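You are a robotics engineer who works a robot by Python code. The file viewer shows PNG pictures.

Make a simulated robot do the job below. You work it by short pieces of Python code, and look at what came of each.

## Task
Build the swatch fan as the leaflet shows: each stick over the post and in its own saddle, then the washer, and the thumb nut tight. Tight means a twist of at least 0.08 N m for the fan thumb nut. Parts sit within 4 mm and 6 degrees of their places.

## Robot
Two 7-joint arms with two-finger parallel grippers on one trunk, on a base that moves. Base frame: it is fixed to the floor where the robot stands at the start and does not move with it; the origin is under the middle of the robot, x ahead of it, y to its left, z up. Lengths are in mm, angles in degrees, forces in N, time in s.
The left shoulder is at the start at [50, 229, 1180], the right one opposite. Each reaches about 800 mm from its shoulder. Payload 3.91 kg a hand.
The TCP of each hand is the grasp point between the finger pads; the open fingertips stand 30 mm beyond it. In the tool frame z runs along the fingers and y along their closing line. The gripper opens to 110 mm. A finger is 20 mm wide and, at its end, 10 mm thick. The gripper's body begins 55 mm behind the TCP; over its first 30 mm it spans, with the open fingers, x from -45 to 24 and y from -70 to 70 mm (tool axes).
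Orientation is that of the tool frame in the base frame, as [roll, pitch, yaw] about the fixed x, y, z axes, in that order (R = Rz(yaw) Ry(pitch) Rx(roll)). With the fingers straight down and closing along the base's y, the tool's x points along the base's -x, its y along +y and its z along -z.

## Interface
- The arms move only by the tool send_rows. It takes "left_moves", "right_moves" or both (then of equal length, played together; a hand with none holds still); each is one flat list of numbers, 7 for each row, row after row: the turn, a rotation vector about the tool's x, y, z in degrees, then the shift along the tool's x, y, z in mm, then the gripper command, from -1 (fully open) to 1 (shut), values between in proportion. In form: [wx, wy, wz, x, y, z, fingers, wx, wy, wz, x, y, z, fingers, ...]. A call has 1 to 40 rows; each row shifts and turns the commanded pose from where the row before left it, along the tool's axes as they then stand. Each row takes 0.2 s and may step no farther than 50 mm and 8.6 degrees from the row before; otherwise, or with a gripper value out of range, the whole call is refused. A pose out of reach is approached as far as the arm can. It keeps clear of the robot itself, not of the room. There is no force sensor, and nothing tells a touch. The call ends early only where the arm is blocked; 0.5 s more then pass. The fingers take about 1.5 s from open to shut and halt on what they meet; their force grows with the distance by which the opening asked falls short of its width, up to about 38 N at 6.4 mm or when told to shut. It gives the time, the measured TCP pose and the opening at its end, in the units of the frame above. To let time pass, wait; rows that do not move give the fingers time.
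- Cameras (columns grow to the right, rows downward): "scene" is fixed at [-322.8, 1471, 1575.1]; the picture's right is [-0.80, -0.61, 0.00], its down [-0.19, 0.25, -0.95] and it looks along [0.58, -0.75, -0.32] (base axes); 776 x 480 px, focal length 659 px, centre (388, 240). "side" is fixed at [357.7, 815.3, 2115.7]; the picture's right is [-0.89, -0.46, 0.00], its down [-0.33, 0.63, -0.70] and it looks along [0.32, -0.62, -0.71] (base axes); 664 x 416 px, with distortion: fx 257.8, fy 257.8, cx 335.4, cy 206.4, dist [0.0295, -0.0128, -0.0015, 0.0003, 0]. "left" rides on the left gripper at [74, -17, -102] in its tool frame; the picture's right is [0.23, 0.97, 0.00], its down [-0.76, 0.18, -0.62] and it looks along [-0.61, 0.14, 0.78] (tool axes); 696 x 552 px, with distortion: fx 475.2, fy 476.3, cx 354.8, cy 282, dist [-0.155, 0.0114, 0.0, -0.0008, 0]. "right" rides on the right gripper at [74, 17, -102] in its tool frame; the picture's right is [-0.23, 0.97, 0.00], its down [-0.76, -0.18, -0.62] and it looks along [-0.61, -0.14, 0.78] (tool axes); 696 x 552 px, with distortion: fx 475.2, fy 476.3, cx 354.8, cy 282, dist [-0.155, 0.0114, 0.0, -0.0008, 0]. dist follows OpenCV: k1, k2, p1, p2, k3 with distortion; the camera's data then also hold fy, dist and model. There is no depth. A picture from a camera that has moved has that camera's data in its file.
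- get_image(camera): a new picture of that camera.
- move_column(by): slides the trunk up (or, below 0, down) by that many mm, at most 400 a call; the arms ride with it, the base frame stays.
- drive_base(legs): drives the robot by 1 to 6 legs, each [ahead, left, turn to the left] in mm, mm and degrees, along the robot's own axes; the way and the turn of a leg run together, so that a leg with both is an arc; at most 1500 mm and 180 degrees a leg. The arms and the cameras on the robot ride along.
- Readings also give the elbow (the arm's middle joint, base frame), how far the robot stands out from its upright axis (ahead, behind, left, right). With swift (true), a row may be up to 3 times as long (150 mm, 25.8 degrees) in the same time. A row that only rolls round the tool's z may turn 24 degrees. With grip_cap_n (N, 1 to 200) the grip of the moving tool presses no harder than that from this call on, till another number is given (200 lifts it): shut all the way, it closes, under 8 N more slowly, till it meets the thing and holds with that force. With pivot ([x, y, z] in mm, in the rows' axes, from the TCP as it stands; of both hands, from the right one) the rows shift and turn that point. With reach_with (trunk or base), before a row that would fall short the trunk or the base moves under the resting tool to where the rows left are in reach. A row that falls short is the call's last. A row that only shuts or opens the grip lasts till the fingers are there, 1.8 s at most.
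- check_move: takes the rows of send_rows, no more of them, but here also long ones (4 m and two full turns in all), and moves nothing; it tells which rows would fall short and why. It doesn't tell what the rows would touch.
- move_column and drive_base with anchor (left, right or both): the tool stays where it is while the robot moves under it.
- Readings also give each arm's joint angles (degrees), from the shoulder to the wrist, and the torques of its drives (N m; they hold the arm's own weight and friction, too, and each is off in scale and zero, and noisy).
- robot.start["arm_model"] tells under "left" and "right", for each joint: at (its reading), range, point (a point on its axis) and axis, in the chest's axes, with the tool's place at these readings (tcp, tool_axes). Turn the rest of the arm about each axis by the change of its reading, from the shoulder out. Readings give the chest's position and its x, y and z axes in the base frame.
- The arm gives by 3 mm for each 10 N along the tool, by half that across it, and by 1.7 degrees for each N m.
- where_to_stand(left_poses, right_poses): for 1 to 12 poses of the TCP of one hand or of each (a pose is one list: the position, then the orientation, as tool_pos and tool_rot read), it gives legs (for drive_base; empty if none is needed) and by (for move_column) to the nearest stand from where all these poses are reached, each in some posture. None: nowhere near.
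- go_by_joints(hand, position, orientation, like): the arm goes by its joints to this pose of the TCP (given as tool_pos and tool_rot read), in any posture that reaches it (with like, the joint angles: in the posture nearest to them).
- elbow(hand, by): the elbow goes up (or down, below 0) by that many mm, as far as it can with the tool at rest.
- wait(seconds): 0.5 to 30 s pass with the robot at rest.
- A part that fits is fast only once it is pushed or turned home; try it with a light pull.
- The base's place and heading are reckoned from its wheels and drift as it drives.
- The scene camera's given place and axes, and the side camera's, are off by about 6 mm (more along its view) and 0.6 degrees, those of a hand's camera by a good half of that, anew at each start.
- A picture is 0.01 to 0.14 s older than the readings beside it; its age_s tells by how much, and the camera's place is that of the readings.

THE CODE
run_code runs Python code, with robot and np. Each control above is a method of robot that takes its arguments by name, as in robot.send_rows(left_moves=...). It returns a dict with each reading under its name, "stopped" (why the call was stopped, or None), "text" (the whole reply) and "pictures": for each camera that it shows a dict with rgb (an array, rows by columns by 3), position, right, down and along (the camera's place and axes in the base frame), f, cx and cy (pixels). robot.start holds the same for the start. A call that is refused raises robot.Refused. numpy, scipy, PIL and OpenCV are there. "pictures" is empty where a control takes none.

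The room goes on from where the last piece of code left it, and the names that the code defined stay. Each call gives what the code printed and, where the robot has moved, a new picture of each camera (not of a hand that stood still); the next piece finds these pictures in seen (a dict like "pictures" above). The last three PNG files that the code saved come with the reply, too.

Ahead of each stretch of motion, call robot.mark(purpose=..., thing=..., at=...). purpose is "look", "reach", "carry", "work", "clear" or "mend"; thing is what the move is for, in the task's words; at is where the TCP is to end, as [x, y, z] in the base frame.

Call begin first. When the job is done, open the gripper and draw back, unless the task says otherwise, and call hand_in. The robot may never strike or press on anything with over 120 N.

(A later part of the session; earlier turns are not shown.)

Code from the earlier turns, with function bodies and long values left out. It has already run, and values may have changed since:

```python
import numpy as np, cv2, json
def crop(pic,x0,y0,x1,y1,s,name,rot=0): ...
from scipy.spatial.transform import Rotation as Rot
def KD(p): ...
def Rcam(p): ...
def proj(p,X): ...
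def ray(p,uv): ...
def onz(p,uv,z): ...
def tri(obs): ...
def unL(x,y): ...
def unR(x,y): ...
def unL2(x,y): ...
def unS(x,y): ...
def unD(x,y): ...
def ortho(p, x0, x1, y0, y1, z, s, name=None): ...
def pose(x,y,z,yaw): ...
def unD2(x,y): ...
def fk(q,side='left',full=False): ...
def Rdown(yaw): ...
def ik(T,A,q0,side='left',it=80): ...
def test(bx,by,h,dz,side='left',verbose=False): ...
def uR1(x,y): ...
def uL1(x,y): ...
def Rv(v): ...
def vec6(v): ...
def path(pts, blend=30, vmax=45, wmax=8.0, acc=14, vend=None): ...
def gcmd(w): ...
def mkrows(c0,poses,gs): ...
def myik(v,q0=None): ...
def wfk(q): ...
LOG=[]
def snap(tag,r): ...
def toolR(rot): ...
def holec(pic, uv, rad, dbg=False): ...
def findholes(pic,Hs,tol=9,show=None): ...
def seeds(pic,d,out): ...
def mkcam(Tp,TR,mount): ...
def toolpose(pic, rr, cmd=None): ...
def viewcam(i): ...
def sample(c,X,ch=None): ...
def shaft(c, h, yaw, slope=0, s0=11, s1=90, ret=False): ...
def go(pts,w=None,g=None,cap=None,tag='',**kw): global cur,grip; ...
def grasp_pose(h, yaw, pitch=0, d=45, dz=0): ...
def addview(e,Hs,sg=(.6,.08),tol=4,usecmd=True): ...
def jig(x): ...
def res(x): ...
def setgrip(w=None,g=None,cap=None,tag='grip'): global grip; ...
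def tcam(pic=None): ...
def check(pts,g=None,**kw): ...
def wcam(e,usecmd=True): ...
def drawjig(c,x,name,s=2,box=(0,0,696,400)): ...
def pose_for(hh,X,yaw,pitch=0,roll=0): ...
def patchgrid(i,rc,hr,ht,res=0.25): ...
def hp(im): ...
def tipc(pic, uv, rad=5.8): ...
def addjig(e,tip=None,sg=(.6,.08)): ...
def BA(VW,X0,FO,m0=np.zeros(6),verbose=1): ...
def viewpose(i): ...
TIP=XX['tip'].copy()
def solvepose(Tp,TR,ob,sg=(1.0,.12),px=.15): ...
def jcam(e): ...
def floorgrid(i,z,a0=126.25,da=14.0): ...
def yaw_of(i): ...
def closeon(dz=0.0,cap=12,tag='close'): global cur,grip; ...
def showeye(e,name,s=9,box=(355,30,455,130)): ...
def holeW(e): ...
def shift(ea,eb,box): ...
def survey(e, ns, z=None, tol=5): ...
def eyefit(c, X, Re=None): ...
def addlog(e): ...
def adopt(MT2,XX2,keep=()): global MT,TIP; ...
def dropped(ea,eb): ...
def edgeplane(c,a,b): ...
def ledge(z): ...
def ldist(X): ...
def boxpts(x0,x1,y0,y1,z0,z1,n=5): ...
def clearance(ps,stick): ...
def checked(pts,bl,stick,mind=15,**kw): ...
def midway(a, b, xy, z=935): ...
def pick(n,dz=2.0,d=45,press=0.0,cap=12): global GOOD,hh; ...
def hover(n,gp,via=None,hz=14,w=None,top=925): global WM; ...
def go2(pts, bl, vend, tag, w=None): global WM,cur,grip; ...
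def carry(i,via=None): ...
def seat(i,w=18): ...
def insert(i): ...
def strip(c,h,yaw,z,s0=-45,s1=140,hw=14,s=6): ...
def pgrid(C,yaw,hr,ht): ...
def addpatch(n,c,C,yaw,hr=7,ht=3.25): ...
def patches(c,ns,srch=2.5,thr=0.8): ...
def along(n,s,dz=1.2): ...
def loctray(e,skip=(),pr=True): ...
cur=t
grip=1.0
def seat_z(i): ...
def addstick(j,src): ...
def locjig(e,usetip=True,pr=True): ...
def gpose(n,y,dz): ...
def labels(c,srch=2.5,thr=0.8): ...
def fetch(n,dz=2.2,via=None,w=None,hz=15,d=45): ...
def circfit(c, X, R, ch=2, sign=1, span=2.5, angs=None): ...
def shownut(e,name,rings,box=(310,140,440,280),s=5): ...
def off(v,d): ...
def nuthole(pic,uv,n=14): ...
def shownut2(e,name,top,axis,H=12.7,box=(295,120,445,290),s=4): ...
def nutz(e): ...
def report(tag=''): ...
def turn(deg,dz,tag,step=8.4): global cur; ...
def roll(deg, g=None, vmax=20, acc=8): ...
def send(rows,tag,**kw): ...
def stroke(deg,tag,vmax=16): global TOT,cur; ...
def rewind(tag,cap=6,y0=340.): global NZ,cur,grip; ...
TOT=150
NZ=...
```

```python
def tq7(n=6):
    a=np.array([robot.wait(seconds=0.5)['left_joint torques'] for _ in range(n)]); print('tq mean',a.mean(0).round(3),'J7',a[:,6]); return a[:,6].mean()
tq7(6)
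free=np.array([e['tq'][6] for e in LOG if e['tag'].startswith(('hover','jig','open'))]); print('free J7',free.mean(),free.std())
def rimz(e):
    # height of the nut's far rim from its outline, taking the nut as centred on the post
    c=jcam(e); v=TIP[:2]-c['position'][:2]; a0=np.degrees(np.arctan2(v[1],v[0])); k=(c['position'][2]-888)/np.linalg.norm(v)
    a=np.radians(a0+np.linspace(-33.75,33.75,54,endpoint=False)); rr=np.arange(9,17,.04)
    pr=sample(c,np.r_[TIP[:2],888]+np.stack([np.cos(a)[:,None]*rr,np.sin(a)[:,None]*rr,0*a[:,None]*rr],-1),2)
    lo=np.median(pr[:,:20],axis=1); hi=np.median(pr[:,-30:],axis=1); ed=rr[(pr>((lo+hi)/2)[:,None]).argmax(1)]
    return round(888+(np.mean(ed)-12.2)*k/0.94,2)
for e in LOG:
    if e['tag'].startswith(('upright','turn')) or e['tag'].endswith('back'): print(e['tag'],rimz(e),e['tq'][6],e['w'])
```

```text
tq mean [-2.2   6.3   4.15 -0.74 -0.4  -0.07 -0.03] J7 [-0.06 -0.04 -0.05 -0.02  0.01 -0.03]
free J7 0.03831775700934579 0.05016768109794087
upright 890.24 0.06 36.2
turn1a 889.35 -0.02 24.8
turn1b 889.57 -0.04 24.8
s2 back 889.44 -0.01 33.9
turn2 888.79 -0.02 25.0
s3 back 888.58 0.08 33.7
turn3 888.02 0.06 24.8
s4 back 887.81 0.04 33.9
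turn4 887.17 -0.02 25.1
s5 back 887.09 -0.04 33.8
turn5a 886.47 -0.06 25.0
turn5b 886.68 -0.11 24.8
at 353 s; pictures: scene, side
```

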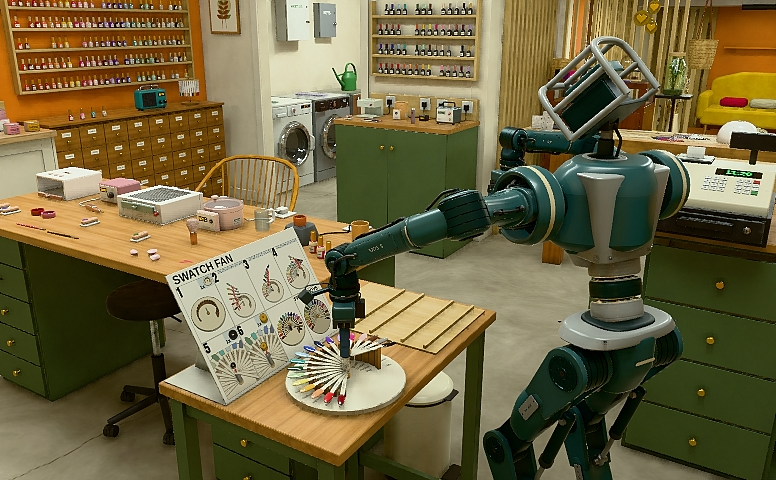

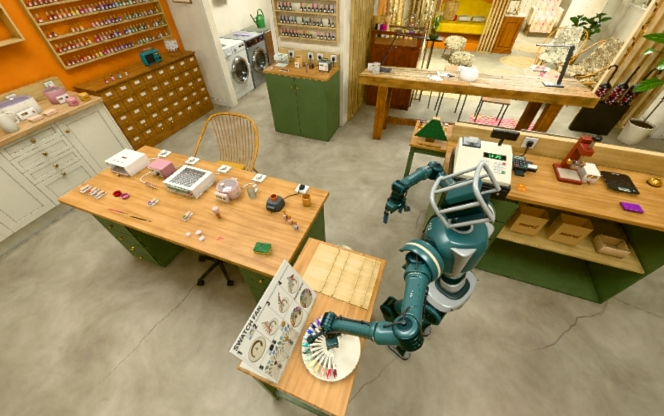

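```python
from PIL import Image
e=LOG[-1]
Image.fromarray(e['pic']['rgb']).save('now.png')
for x in LOG[-22:]:
    print(x['tag'],x['cmd'].round(1),round(x['w'],1),x['q'][6].round(1),x['tq'])
print(robot.start['arm_model']['left'])
```

```text
nut a [557.8 487.3 922.7 315.   14.    0. ] 25.3 139.0 [ 0.5  11.97  3.6  -1.25 -0.25  0.19  0.09]
nut b [557.6 487.  914.4 315.   14.    0. ] 25.3 139.6 [ 0.73 11.68  3.71 -1.04 -0.25  0.35  0.08]
nut c [557.1 487.1 911.9 315.   14.    0. ] 25.4 139.6 [ 1.11 11.9   3.36 -1.63 -0.44  0.12  0.1 ]
nut d [557.  487.1 909.9 315.   14.    0. ] 25.4 139.8 [ 0.23 10.02  2.52 -1.19 -0.2   0.33  0.09]
open nut [557.  487.1 909.9 315.   14.    0. ] 36.2 140.0 [ 0.8  11.94  3.15 -1.42 -0.12  0.18  0.05]
upright [552.4 492.1 910.2 340.    0.    0. ] 36.2 147.6 [-0.86 10.79  3.36 -1.23 -0.08  0.33  0.06]
close [552.4 492.1 910.2 340.    0.    0. ] 25.5 147.6 [-0.15 10.66  3.24 -1.13  0.05  0.21  0.08]
turn1a [552.4 492.1 909.  190.    0.    0. ] 24.8 3.3 [-0.66  8.18  4.01 -0.75 -0.11  0.2  -0.02]
turn1b [552.4 492.1 909.   40.    0.    0. ] 24.8 -145.1 [-1.4   5.72  4.63 -0.52 -0.39  0.17 -0.04]
s2 back [552.4 492.1 909.  340.    0.    0. ] 33.9 148.4 [-0.23 10.57  3.56 -1.45 -0.02  0.27 -0.01]
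s2 grip [551.9 491.7 908.1 340.    0.    0. ] 24.9 148.3 [-0.5  10.21  3.14 -1.6   0.04  0.35  0.09]
turn2 [551.9 491.7 908.1  40.    0.    0. ] 25.0 -145.4 [-1.28  6.21  4.66 -0.16 -0.11  0.18 -0.02]
s3 back [551.9 491.7 908.1 340.    0.    0. ] 33.7 148.4 [ 0.29 11.08  3.49 -1.28  0.1   0.29  0.08]
s3 grip [552.2 491.6 908.1 340.    0.    0. ] 24.8 148.5 [-0.64 10.59  2.84 -0.27  0.29 -0.02  0.03]
turn3 [552.2 491.6 908.1  40.    0.    0. ] 24.8 -145.0 [-1.71  6.86  6.42 -0.47 -0.01  0.2   0.06]
s4 back [552.2 491.6 908.1 340.    0.    0. ] 33.9 149.0 [-0.75 10.63  3.43 -1.06 -0.06  0.31  0.04]
s4 grip [552.4 492.  907.6 340.    0.    0. ] 25.0 148.9 [-0.19 10.55  3.6  -1.53 -0.02  0.29  0.03]
turn4 [552.4 492.  907.6  40.    0.    0. ] 25.1 -145.5 [-0.72  5.82  6.03 -1.73 -0.46  0.45 -0.02]
s5 back [552.4 492.  907.6 340.    0.    0. ] 33.8 149.2 [-0.08 11.03  3.27 -1.35  0.06  0.31 -0.04]
s5 grip [552.1 492.1 906.2 340.    0.    0. ] 25.0 149.1 [ 0.12 10.75  3.38 -2.29 -0.13  0.3  -0.02]
turn5a [552.1 492.1 906.2 190.    0.    0. ] 25.0 3.1 [-1.63  9.21  3.65 -1.54 -0.65  0.1  -0.06]
turn5b [552.1 492.1 906.2  40.    0.    0. ] 24.8 -145.5 [-1.73  5.93  4.06 -0.92 -0.41 -0.07 -0.11]
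{'at': [-15.39, 118.21, 15.91, 105.8, 115.91, -81.62, 21.64], 'range': [[-66.0, 170.0], [-23.0, 147.0], [-147.0, 147.0], [2.0, 144.0], [-164.0, 164.0], [-115.0, 115.0], [-172.0, 172.0]], 'point': [[50.0, 164.6, 0.0], [50.0, 229.0, 0.0], [61.7, 311.0, 42.4], [108.7, 499.6, 140.8], [204.8, 480.9, 135.5], [392.4, 406.5, 105.8], [392.5, 406.5, 50.8]], 'axis': [[0.0, -1.0, 0.0], [0.9641, 0.0, -0.2654], [-0.1254, -0.8813, -0.4557], [0.0394, 0.4545, -0.8899], [-0.9197, 0.3646, 0.1455], [-0.3685, -0.9296, -0.0001], [-0.0003, 0.0, 1.0]], 'slides': [False, False, False, False, False, False, False], 'tcp': [392.5, 406.5, -84.2], 'tool_axes': [[-1.0, -0.0003, -0.0003], [-0.0003, 1.0, 0.0], [0.0003, 0.0, -1.0]]}
at 353 s; pictures: now.png
```

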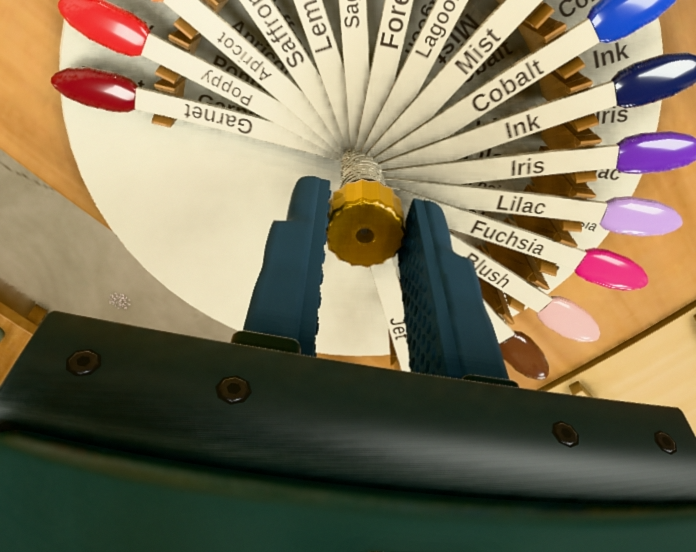

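```python
robot.mark(purpose='work',thing='thumb nut',at=[552.5,492,906])
rewind('s6',cap=8)
print('back rimz',rimz(LOG[-2])); report('grip'); print('rimz',rimz(LOG[-1]))
stroke(60,'turn6a',vmax=12); print('rimz',rimz(LOG[-1]))
a=crop(LOG[-2]['pic'],290,140,450,300,4,'a.png'); b=crop(LOG[-1]['pic'],290,140,450,300,4,'b.png')
```

```text
back n 13 nut top 887.01 off 0.10 r 7.9 | tcp-axis [-0.27  1.07] z 907.62 zerr 1.45 yawerr 0.23 | w 34.1 tq [-0.08 11.09  3.48 -1.52  0.01  0.23 -0.04]
back rimz 886.5
   grip n 13 nut top 886.87 off 0.18 r 8.1 | tcp-axis [ 0.03 -0.08] z 905.88 zerr 0.72 yawerr 0.18 | w 24.9 tq [-0.17 10.92  3.38 -1.32  0.16  0.33 -0.04]
rimz 886.48
turn6a t 359.5 total 1560 q7 91.8
    n 12 nut top 887.15 off 0.03 r 8.1 | tcp-axis [ 0.19 -0.47] z 906.06 zerr 0.90 yawerr -0.12 | w 25.5 tq [-0.39  8.72  3.37 -1.3  -0.03  0.19 -0.05]
rimz 886.7
at 360 s; pictures: scene, left, side, a.png, b.png
```

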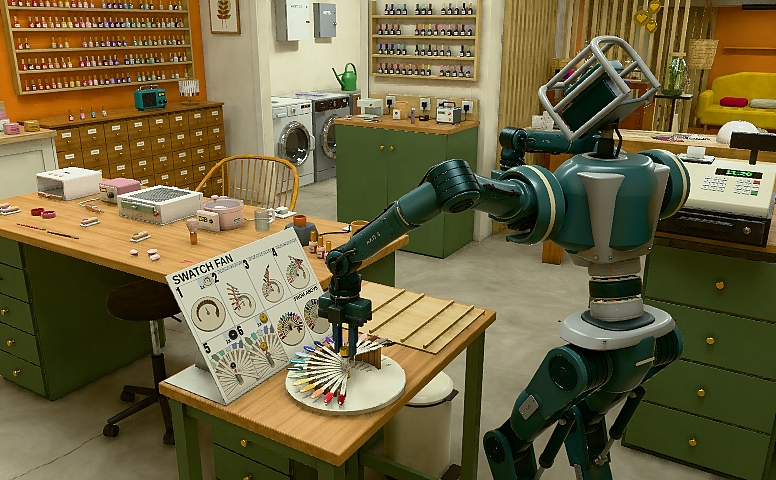

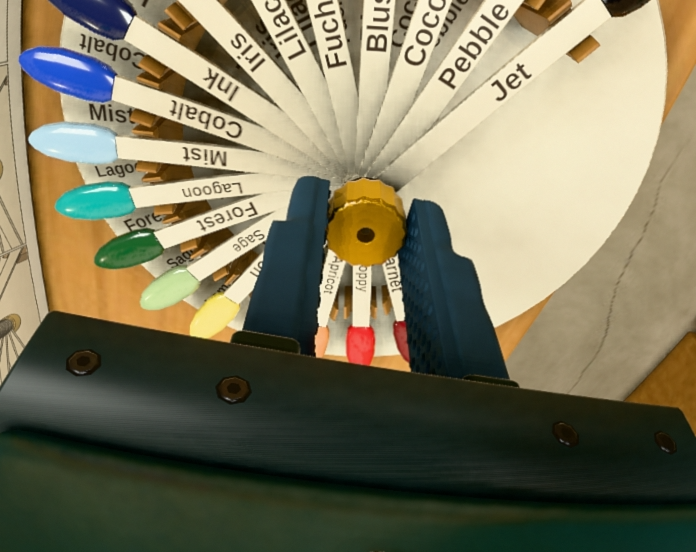

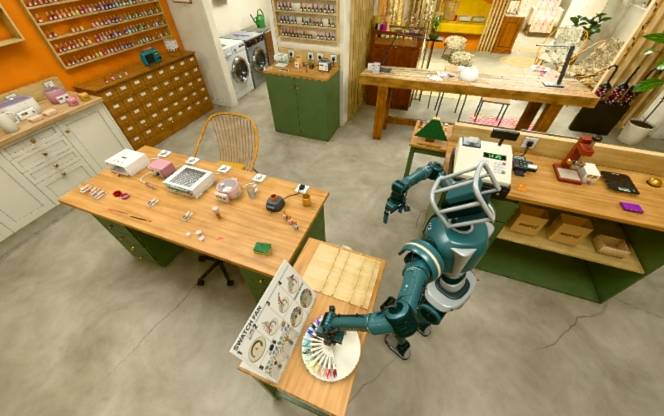

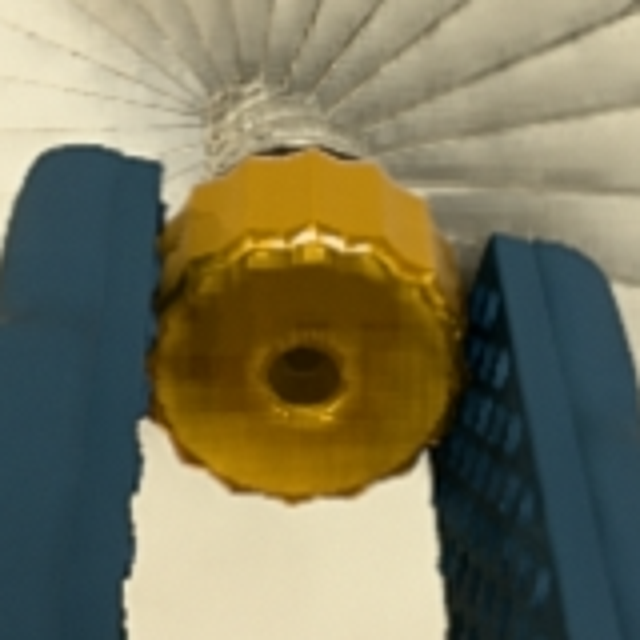

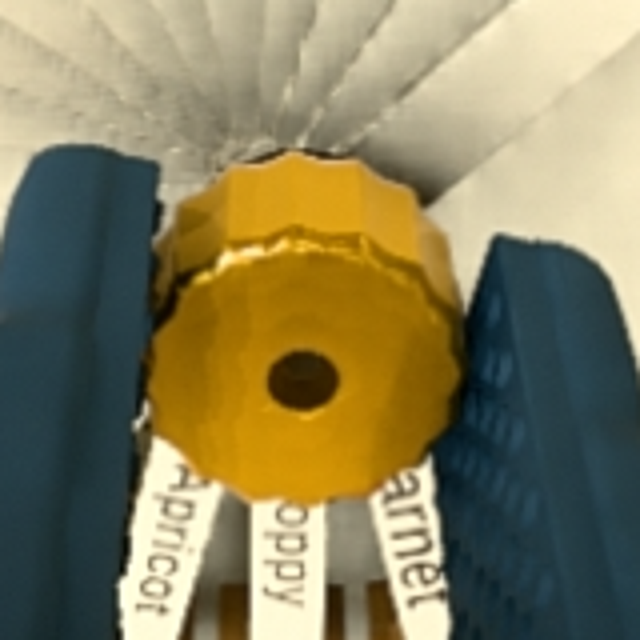

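```python
t=tq7(8)
def phase(e,z=None):
    c=jcam(e); z=z or rimz(e)
    v=TIP[:2]-c['position'][:2]; a0=np.degrees(np.arctan2(v[1],v[0]))
    aa=a0+np.linspace(-33.75,33.75,108,endpoint=False); a=np.radians(aa); rr=np.arange(9,17,.04)
    pr=sample(c,np.r_[TIP[:2],z]+np.stack([np.cos(a)[:,None]*rr,np.sin(a)[:,None]*rr,0*a[:,None]*rr],-1),2)
    lo=np.median(pr[:,:20],axis=1); hi=np.median(pr[:,-30:],axis=1); ed=rr[(pr>((lo+hi)/2)[:,None]).argmax(1)]
    ed=ed-np.polyval(np.polyfit(aa-a0,ed,2),aa-a0)
    s=(ed*np.exp(1j*16*a)).mean(); ph=np.degrees(np.angle(s))/16
    return round(ph%22.5,1), round((ph-e['cmd'][3])%22.5,1), round(2*abs(s),2)
for x in LOG[-19:]:
    try:
        if 'P' not in x: locjig(x,usetip=False,pr=False)
        print(x['tag'],x['cmd'][3],round(x['w'],1),rimz(x),phase(x))
    except Exception as ex: print(x['tag'],ex)
```

```text
tq mean [-0.93  9.61  3.81 -1.56 -0.17  0.25  0.1 ] J7 [0.09 0.1  0.1  0.09 0.08 0.08 0.14 0.1 ]
close 340.0 25.5 890.29 (np.float64(4.9), np.float64(2.4), np.float64(0.27))
turn1a 190.0 24.8 889.35 (np.float64(11.6), np.float64(1.6), np.float64(0.26))
turn1b 40.0 24.8 889.57 (np.float64(3.6), np.float64(8.6), np.float64(0.34))
s2 back 340.0 33.9 889.44 (np.float64(3.5), np.float64(1.0), np.float64(0.27))
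s2 grip 340.0 24.9 889.5 (np.float64(3.4), np.float64(0.9), np.float64(0.28))
turn2 40.0 25.0 888.79 (np.float64(18.9), np.float64(1.4), np.float64(0.28))
s3 back 340.0 33.7 888.58 (np.float64(18.6), np.float64(16.1), np.float64(0.27))
s3 grip 340.0 24.8 888.66 (np.float64(19.3), np.float64(16.8), np.float64(0.28))
turn3 40.0 24.8 888.02 (np.float64(11.8), np.float64(16.8), np.float64(0.28))
s4 back 340.0 33.9 887.81 (np.float64(11.4), np.float64(8.9), np.float64(0.29))
s4 grip 340.0 25.0 887.87 (np.float64(11.9), np.float64(9.4), np.float64(0.29))
turn4 40.0 25.1 887.17 (np.float64(4.3), np.float64(9.3), np.float64(0.25))
s5 back 340.0 33.8 887.09 (np.float64(4.2), np.float64(1.7), np.float64(0.27))
s5 grip 340.0 25.0 887.05 (np.float64(4.0), np.float64(1.5), np.float64(0.27))
turn5a 190.0 25.0 886.47 (np.float64(9.2), np.float64(21.7), np.float64(0.54))
turn5b 40.0 24.8 886.68 (np.float64(12.8), np.float64(17.8), np.float64(0.27))
s6 back 340.0 34.1 886.5 (np.float64(12.6), np.float64(10.1), np.float64(0.27))
s6 grip 340.0 24.9 886.48 (np.float64(12.9), np.float64(10.4), np.float64(0.26))
turn6a 280.0 25.5 886.7 (np.float64(0.7), np.float64(13.2), np.float64(0.19))
at 364 s; pictures: scene, side
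```

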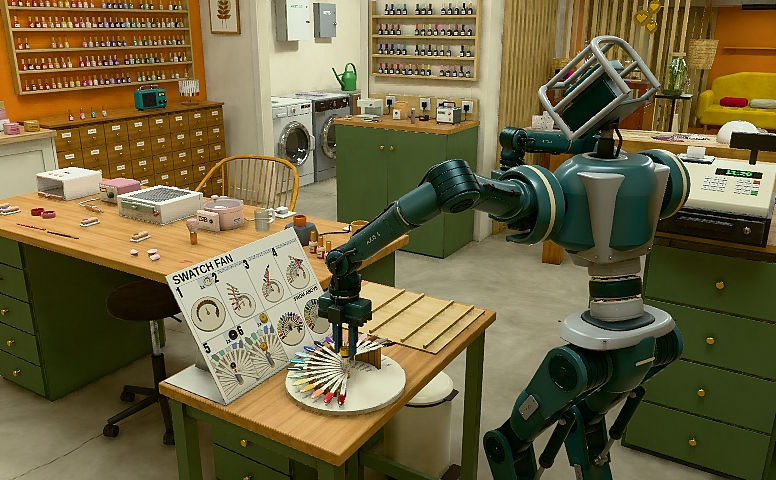

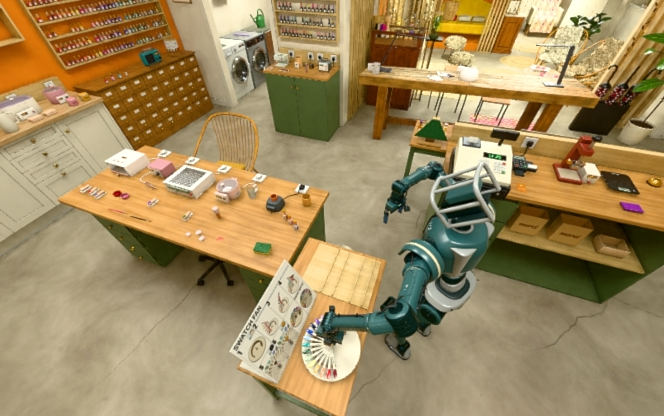

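```python
robot.mark(purpose='work',thing='thumb nut',at=[552.5,492,906])
st=[1.5,3,4,4,3.5,2.5,1.5,1,0.6,0.4]
rows=[]
for a in st: rows+=[0,0,a,0,0,0,1.0]
r=send(rows,'tighten',grip_cap_n=14); cur=cur-[0,0,0,sum(st),0,0]; TOT+=sum(st)
print(r['clock'],cur,LOG[-1]['rot'],LOG[-1]['q'][6]); report('tighten'); print(rimz(LOG[-1]),phase(LOG[-1]))
t=tq7(4)
crop(LOG[-1]['pic'],290,140,450,300,4,'b.png')
```

```text
365.9 [552.31 491.31 905.16 258.     0.     0.  ] [ 179.8    0.  -101.6] 70.5
   tighten n 0 nut top 890.39 off 0.21 r 9.2 | tcp-axis [-3.5   0.11] z 905.79 zerr 0.63 yawerr -14.51 | w 25.2 tq [-0.92  7.4   5.1  -0.32  0.16  0.26 -0.18]
886.71 (np.float64(1.4), np.float64(13.9), np.float64(0.29))
tq mean [-0.24  7.66  4.75  0.09  0.44  0.4  -0.07] J7 [-0.07 -0.1  -0.07 -0.06]
at 368 s; pictures: scene, left, side, b.png
```

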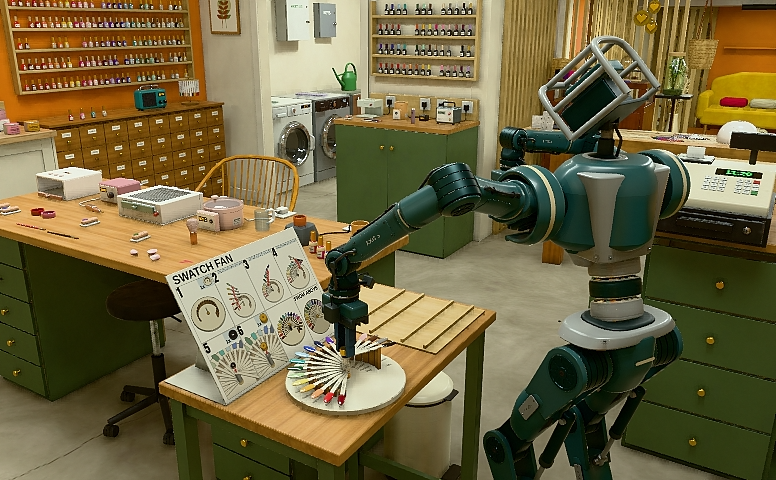

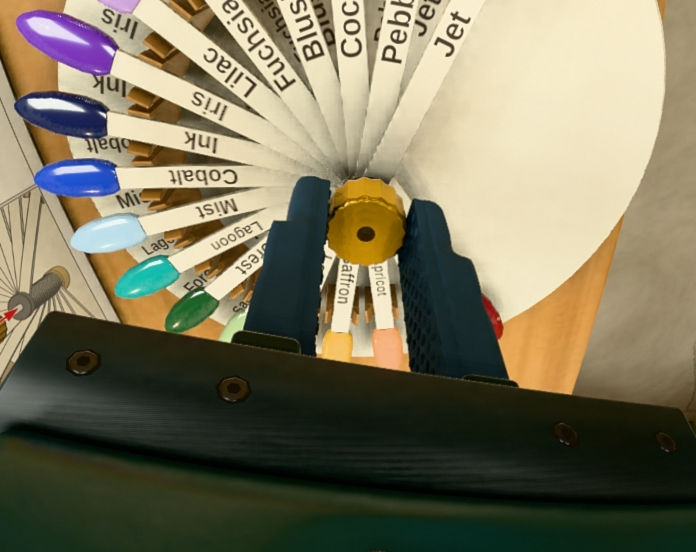

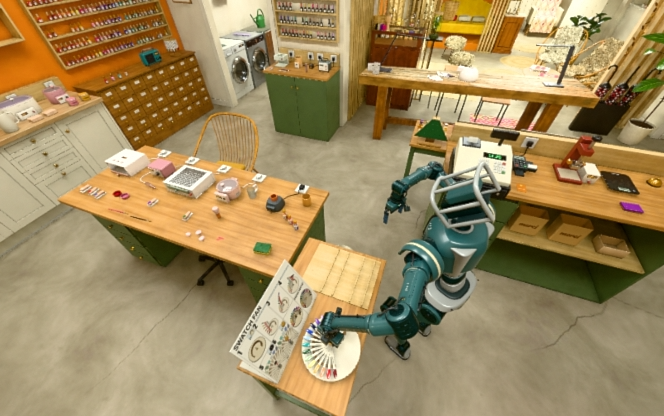

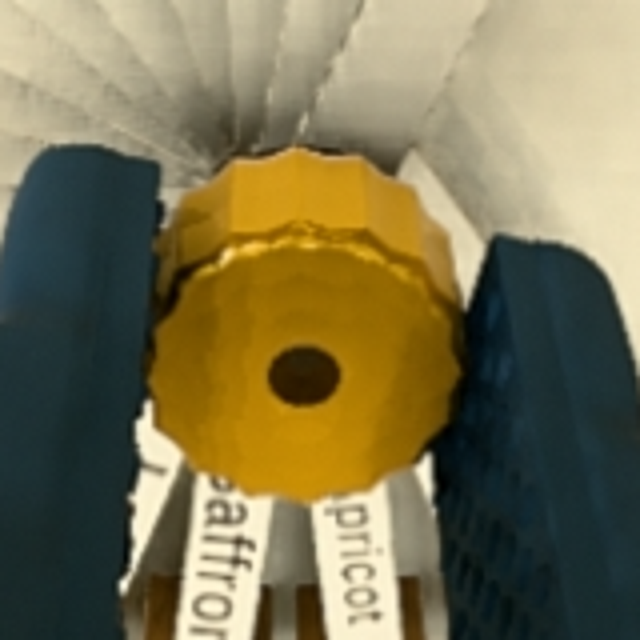

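```python
LOG[-1]['cmd']=cur.copy(); report('tighten'); print(rimz(LOG[-1]),phase(LOG[-1]))
for x in LOG[-6:]:
    yj=Rot.from_matrix(x['R']@Rot.from_euler('xyz',x['rot'],degrees=True).as_matrix().T).as_rotvec(degrees=True)
    print(x['tag'],yj.round(2),(x['P']-x['pos']).round(1))
ims=[np.array(Image.fromarray(x['pic']['rgb'][165:275,315:420]).resize((525,550),Image.LANCZOS)) for x in LOG[-3:]]
Image.fromarray(np.hstack(ims)).save('c.png')
```

```text
tighten n 9 nut top 887.24 off 0.08 r 8.2 | tcp-axis [ 0.01 -0.11] z 906.28 zerr 1.12 yawerr 0.45 | w 25.2 tq [-0.92  7.4   5.1  -0.32  0.16  0.26 -0.18]
886.43 (np.float64(3.6), np.float64(15.6), np.float64(0.2))
turn5a [ 0.11 -0.05 -0.01] [-0.3 -0.   0.5]
turn5b [0.13 0.13 0.09] [0.3 0.3 0.4]
s6 back [0.05 0.14 0.03] [-0.   0.4  0.1]
s6 grip [ 0.05  0.15 -0.02] [ 1.4 -0.5  0.4]
turn6a [0.05 0.13 0.18] [ 1.2 -0.7  0.6]
tighten [ 0.   -0.17  0.05] [ 0.9 -0.8  0.7]
at 368 s; pictures: c.png
```

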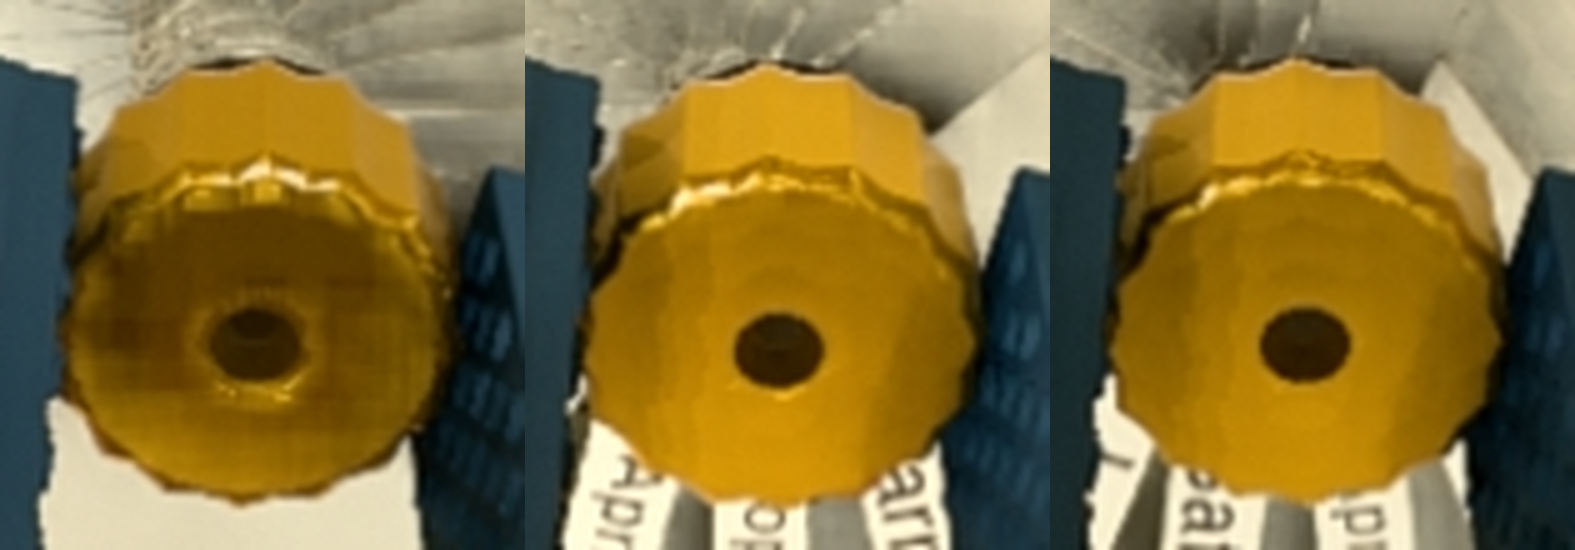

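```python
st=[1,2,2.5,2,1.5,1,0.6,0.4]
rows=[]
for a in st: rows+=[0,0,a,0,0,0,1.0]
cur=cur-[0,0,0,sum(st),0,0]; TOT+=sum(st)
r=send(rows,'tighten2',grip_cap_n=18)
print(r['clock'],cur,LOG[-1]['rot'],LOG[-1]['q'][6]); report('tighten2'); print(rimz(LOG[-1]),phase(LOG[-1]))
t=tq7(3)
x=LOG[-1]; print(Rot.from_matrix(x['R']@Rot.from_euler('xyz',x['rot'],degrees=True).as_matrix().T).as_rotvec(degrees=True).round(2))
ims=[np.array(Image.fromarray(x['pic']['rgb'][165:275,315:420]).resize((525,550),Image.LANCZOS)) for x in LOG[-3:]]
Image.fromarray(np.hstack(ims)).save('c.png')
```

```text
369.7 [552.31 491.31 905.16 247.     0.     0.  ] [-180.     0.1 -112.7] 59.9
   tighten2 n 10 nut top 887.31 off 0.09 r 8.1 | tcp-axis [-0.12 -0.29] z 906.41 zerr 1.25 yawerr 0.36 | w 24.9 tq [-0.42  8.11  4.4  -1.    0.01  0.26 -0.07]
886.3 (np.float64(4.4), np.float64(4.9), np.float64(0.25))
tq mean [-0.87  8.43  4.4  -0.74 -0.    0.31 -0.02] J7 [-0.01 -0.01 -0.03]
[ 0.09 -0.04  0.06]
at 371 s; pictures: scene, left, side, c.png
```

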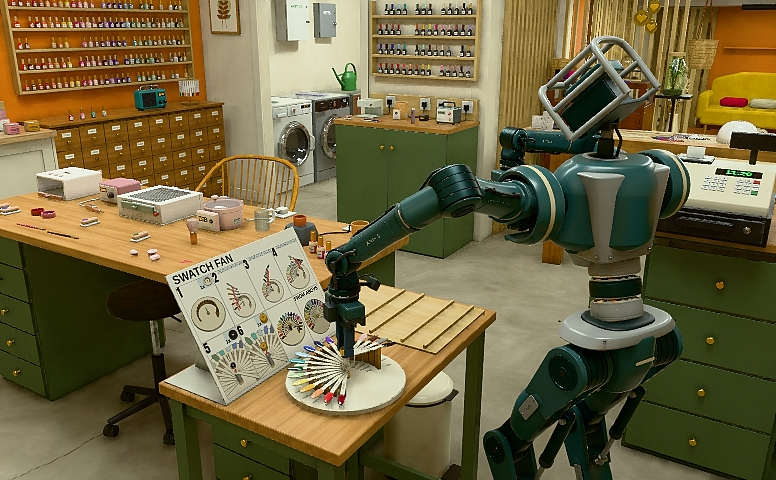

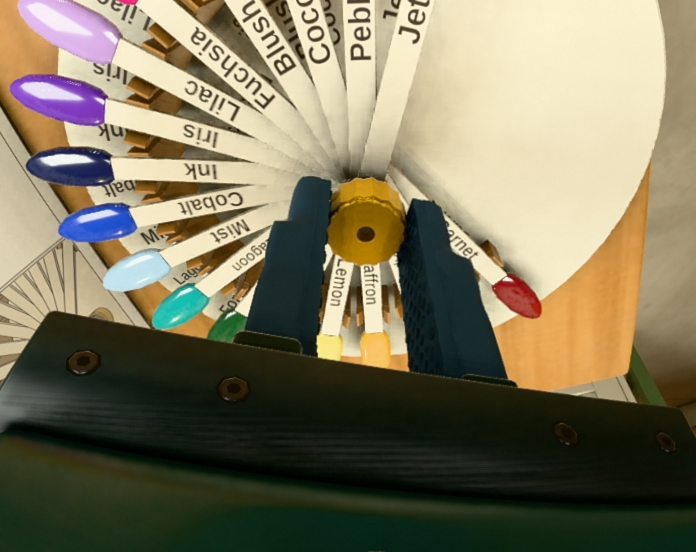

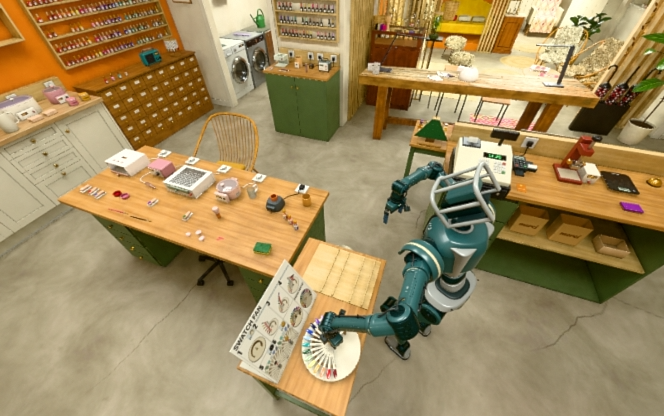

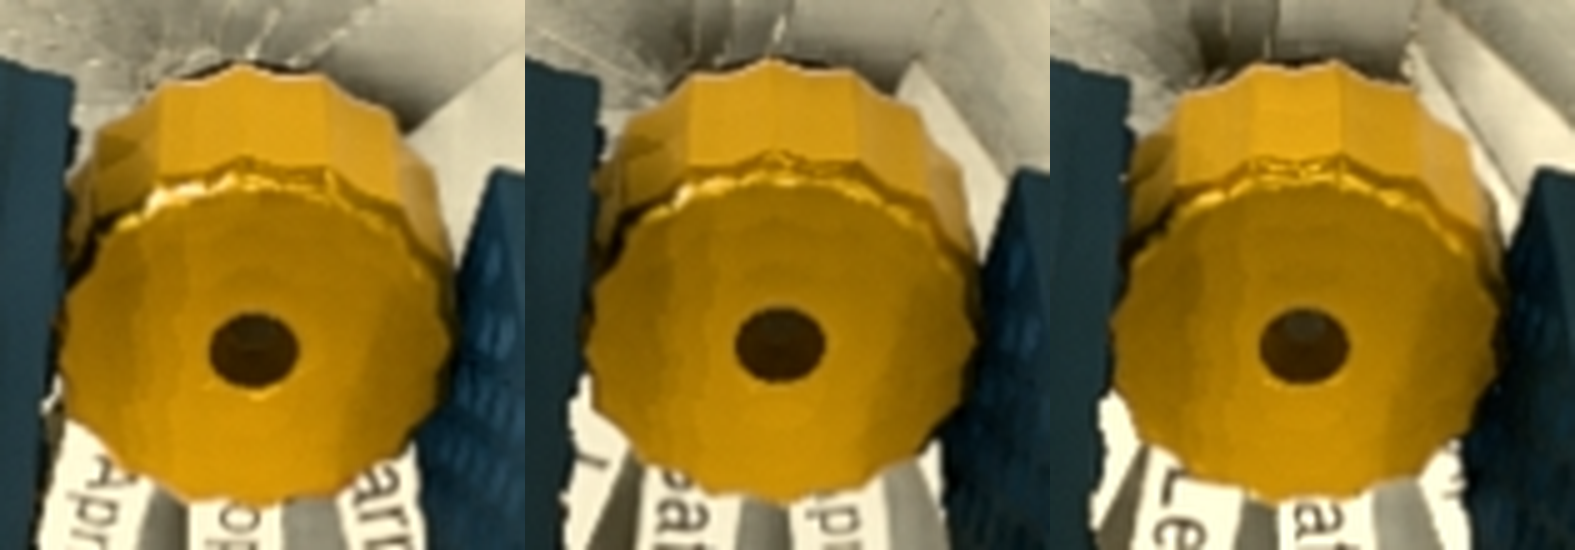

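```python
st=[2,3.5,3.5,2.2,1.2,0.6]
rows=[]
for a in st: rows+=[0,0,a,0,0,0,1.0]
cur=cur-[0,0,0,sum(st),0,0]; TOT+=sum(st)
r=send(rows,'tighten3')
print(r['clock'],cur,LOG[-1]['rot'],LOG[-1]['q'][6]); report('tighten3'); print(rimz(LOG[-1]),phase(LOG[-1]))
t=tq7(3)
x=LOG[-1]; print(Rot.from_matrix(x['R']@Rot.from_euler('xyz',x['rot'],degrees=True).as_matrix().T).as_rotvec(degrees=True).round(2))
ims=[np.array(Image.fromarray(x['pic']['rgb'][165:275,315:420]).resize((525,550),Image.LANCZOS)) for x in LOG[-3:]]
Image.fromarray(np.hstack(ims)).save('c.png')
```

```text
372.6 [552.31 491.31 905.16 234.     0.     0.  ] [ 180.     0.2 -125.4] 47.7
   tighten3 n 12 nut top 887.25 off 0.00 r 8.1 | tcp-axis [ 0.02 -0.14] z 906.40 zerr 1.24 yawerr 0.71 | w 24.8 tq [-1.36  8.38  3.59  0.27  0.02  0.   -0.24]
886.69 (np.float64(2.9), np.float64(16.4), np.float64(0.38))
tq mean [-1.64  7.77  3.61  0.02  0.09 -0.08 -0.15] J7 [-0.17 -0.15 -0.13]
[-0.05  0.09  0.11]
at 374 s; pictures: scene, left, side, c.png
```

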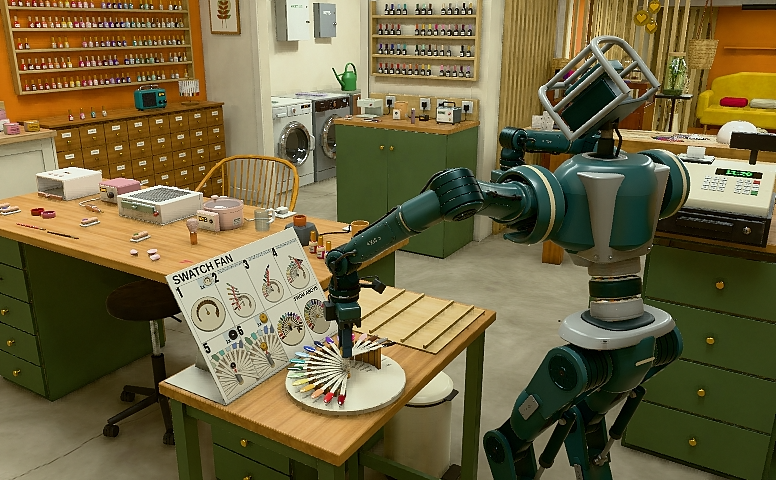

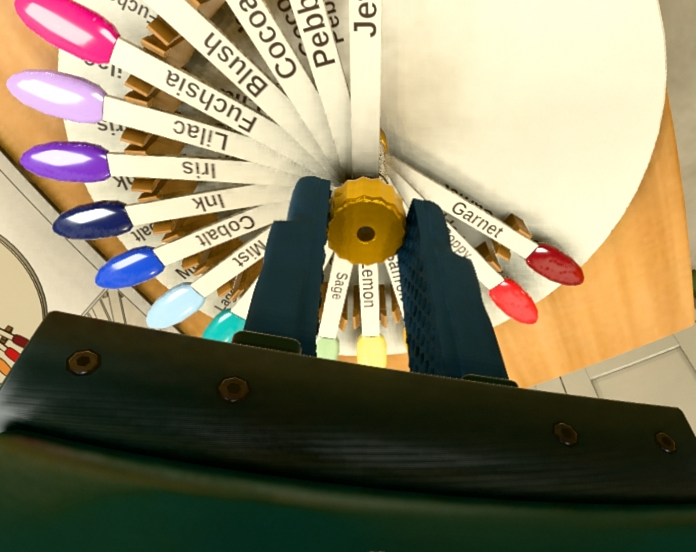

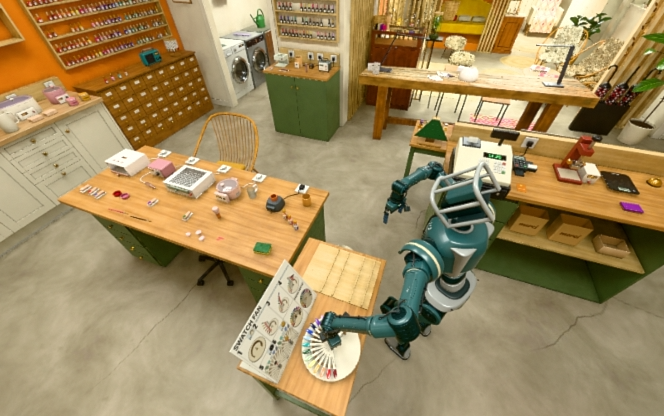

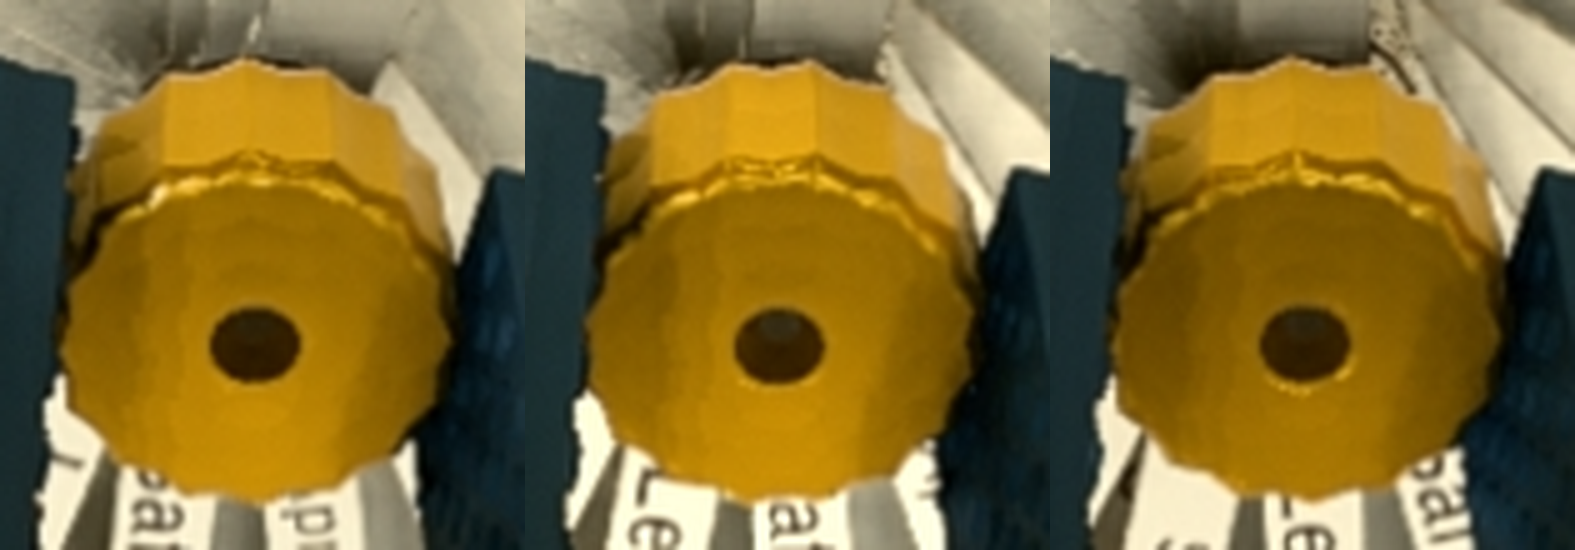

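```python
pts=[np.array([cur[0],cur[1],965,234,0,0.]),np.array([cur[0]-60,cur[1]-85,1015,234,0,0.])]
ps=path([cur]+pts,blend=25)
c=robot.check_move(left_moves=mkrows(cur,ps,gcmd(36))); print(c['text'][:300]); print(np.array(ps).round(1))
assert 'every row is in reach' in c['text']
robot.mark(purpose='clear',thing='thumb nut',at=[float(v) for v in pts[-1][:3]])
gs=[gcmd(36) if p[2]<935 else -1.0 for p in ps]
rows=[0,0,0,0,0,0,float(gcmd(36))]+mkrows(cur,ps,gs)
cur=ps[-1].copy(); grip=-1.0
r=send(rows,'clear',grip_cap_n=200); print(r['text'])
```

```text
every row is in reach
[[ 552.3  491.3  916.3  234.     0.     0. ]
 [ 552.3  491.3  938.7  234.     0.     0. ]
 [ 545.4  481.5  968.9  234.     0.     0. ]
 [ 527.2  455.7  985.9  234.     0.     0. ]
 [ 509.8  431.  1000.5  234.     0.     0. ]
 [ 498.1  414.5 1010.2  234.     0.     0. ]
 [ 492.3  406.3 1015.   234.     0.     0. ]]
clock: 376.4
left_tool_pos: [493.0, 406.7, 1014.1]
left_tool_rot: [179.8, 0.1, -126.1]
left_width: 109.9
left_joint angles: [52.7, 145.7, -78.6, 126.1, 109.3, -64.0, 55.7]
left_joint torques: [-2.21, 6.05, 3.96, -1.54, 0.12, 0.17, -0.03]
left_elbow: [220.4, 395.0, 1331.7]
right_tool_pos: [518.3, -176.9, 1081.7]
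right_tool_rot: [180.0, 0.0, 157.4]
right_width: 110.0
right_joint angles: [98.2, 14.9, -81.2, 107.1, -79.1, 97.9, -86.4]
right_joint torques: [12.49, 0.8, 6.42, -0.73, 0.05, -0.06, 0.01]
right_elbow: [400.8, -449.7, 1225.4]
left joints allow a turn about the tool's z of: [230.0, -110.0]
trunk travel left (down, up): [-399.0, 104.0]
robot x, y, heading: [192.4, -48.5, -22.6]
stands out: [413.0, 295.0, 583.0, 343.0]
chest position: [191.3, -47.3, 1179.0]
chest axes: [[0.9225, -0.3859, -0.0001], [0.3859, 0.9225, 0.0], [0.0, 0.0, 1.0]]
at 376 s; pictures: scene, left, side
```

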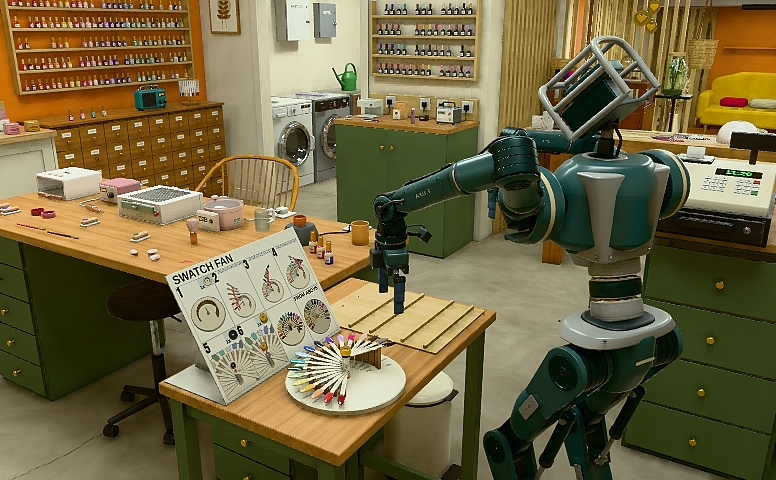

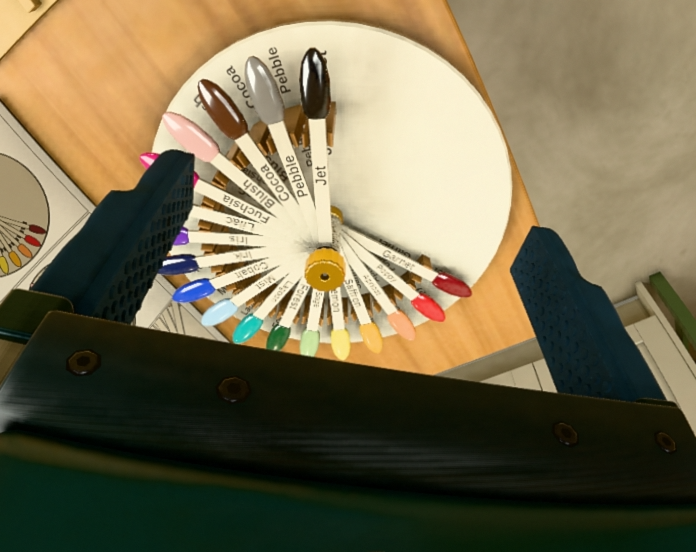

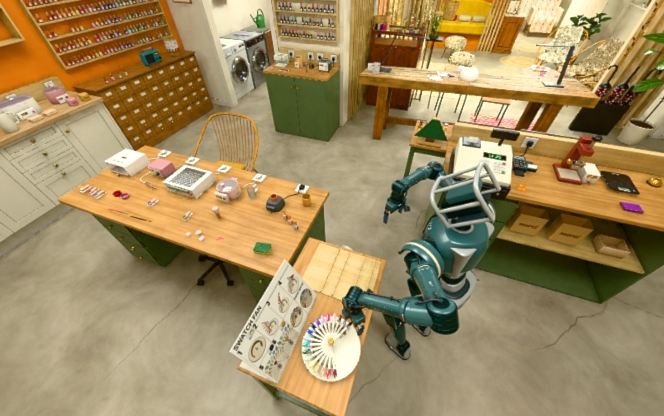

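```python
crop(seen['left'],130,30,490,370,3,'a.png')
crop(seen['scene'],270,315,420,425,7,'b.png')
s0=robot.start['pictures']['scene']['rgb']; s1=seen['scene']['rgb']
Image.fromarray(np.hstack([s0[140:480,100:520],s1[140:480,100:520]])).resize((1680,680),Image.LANCZOS).save('c.png')
```

```text
at 376 s; pictures: a.png, b.png, c.png
```

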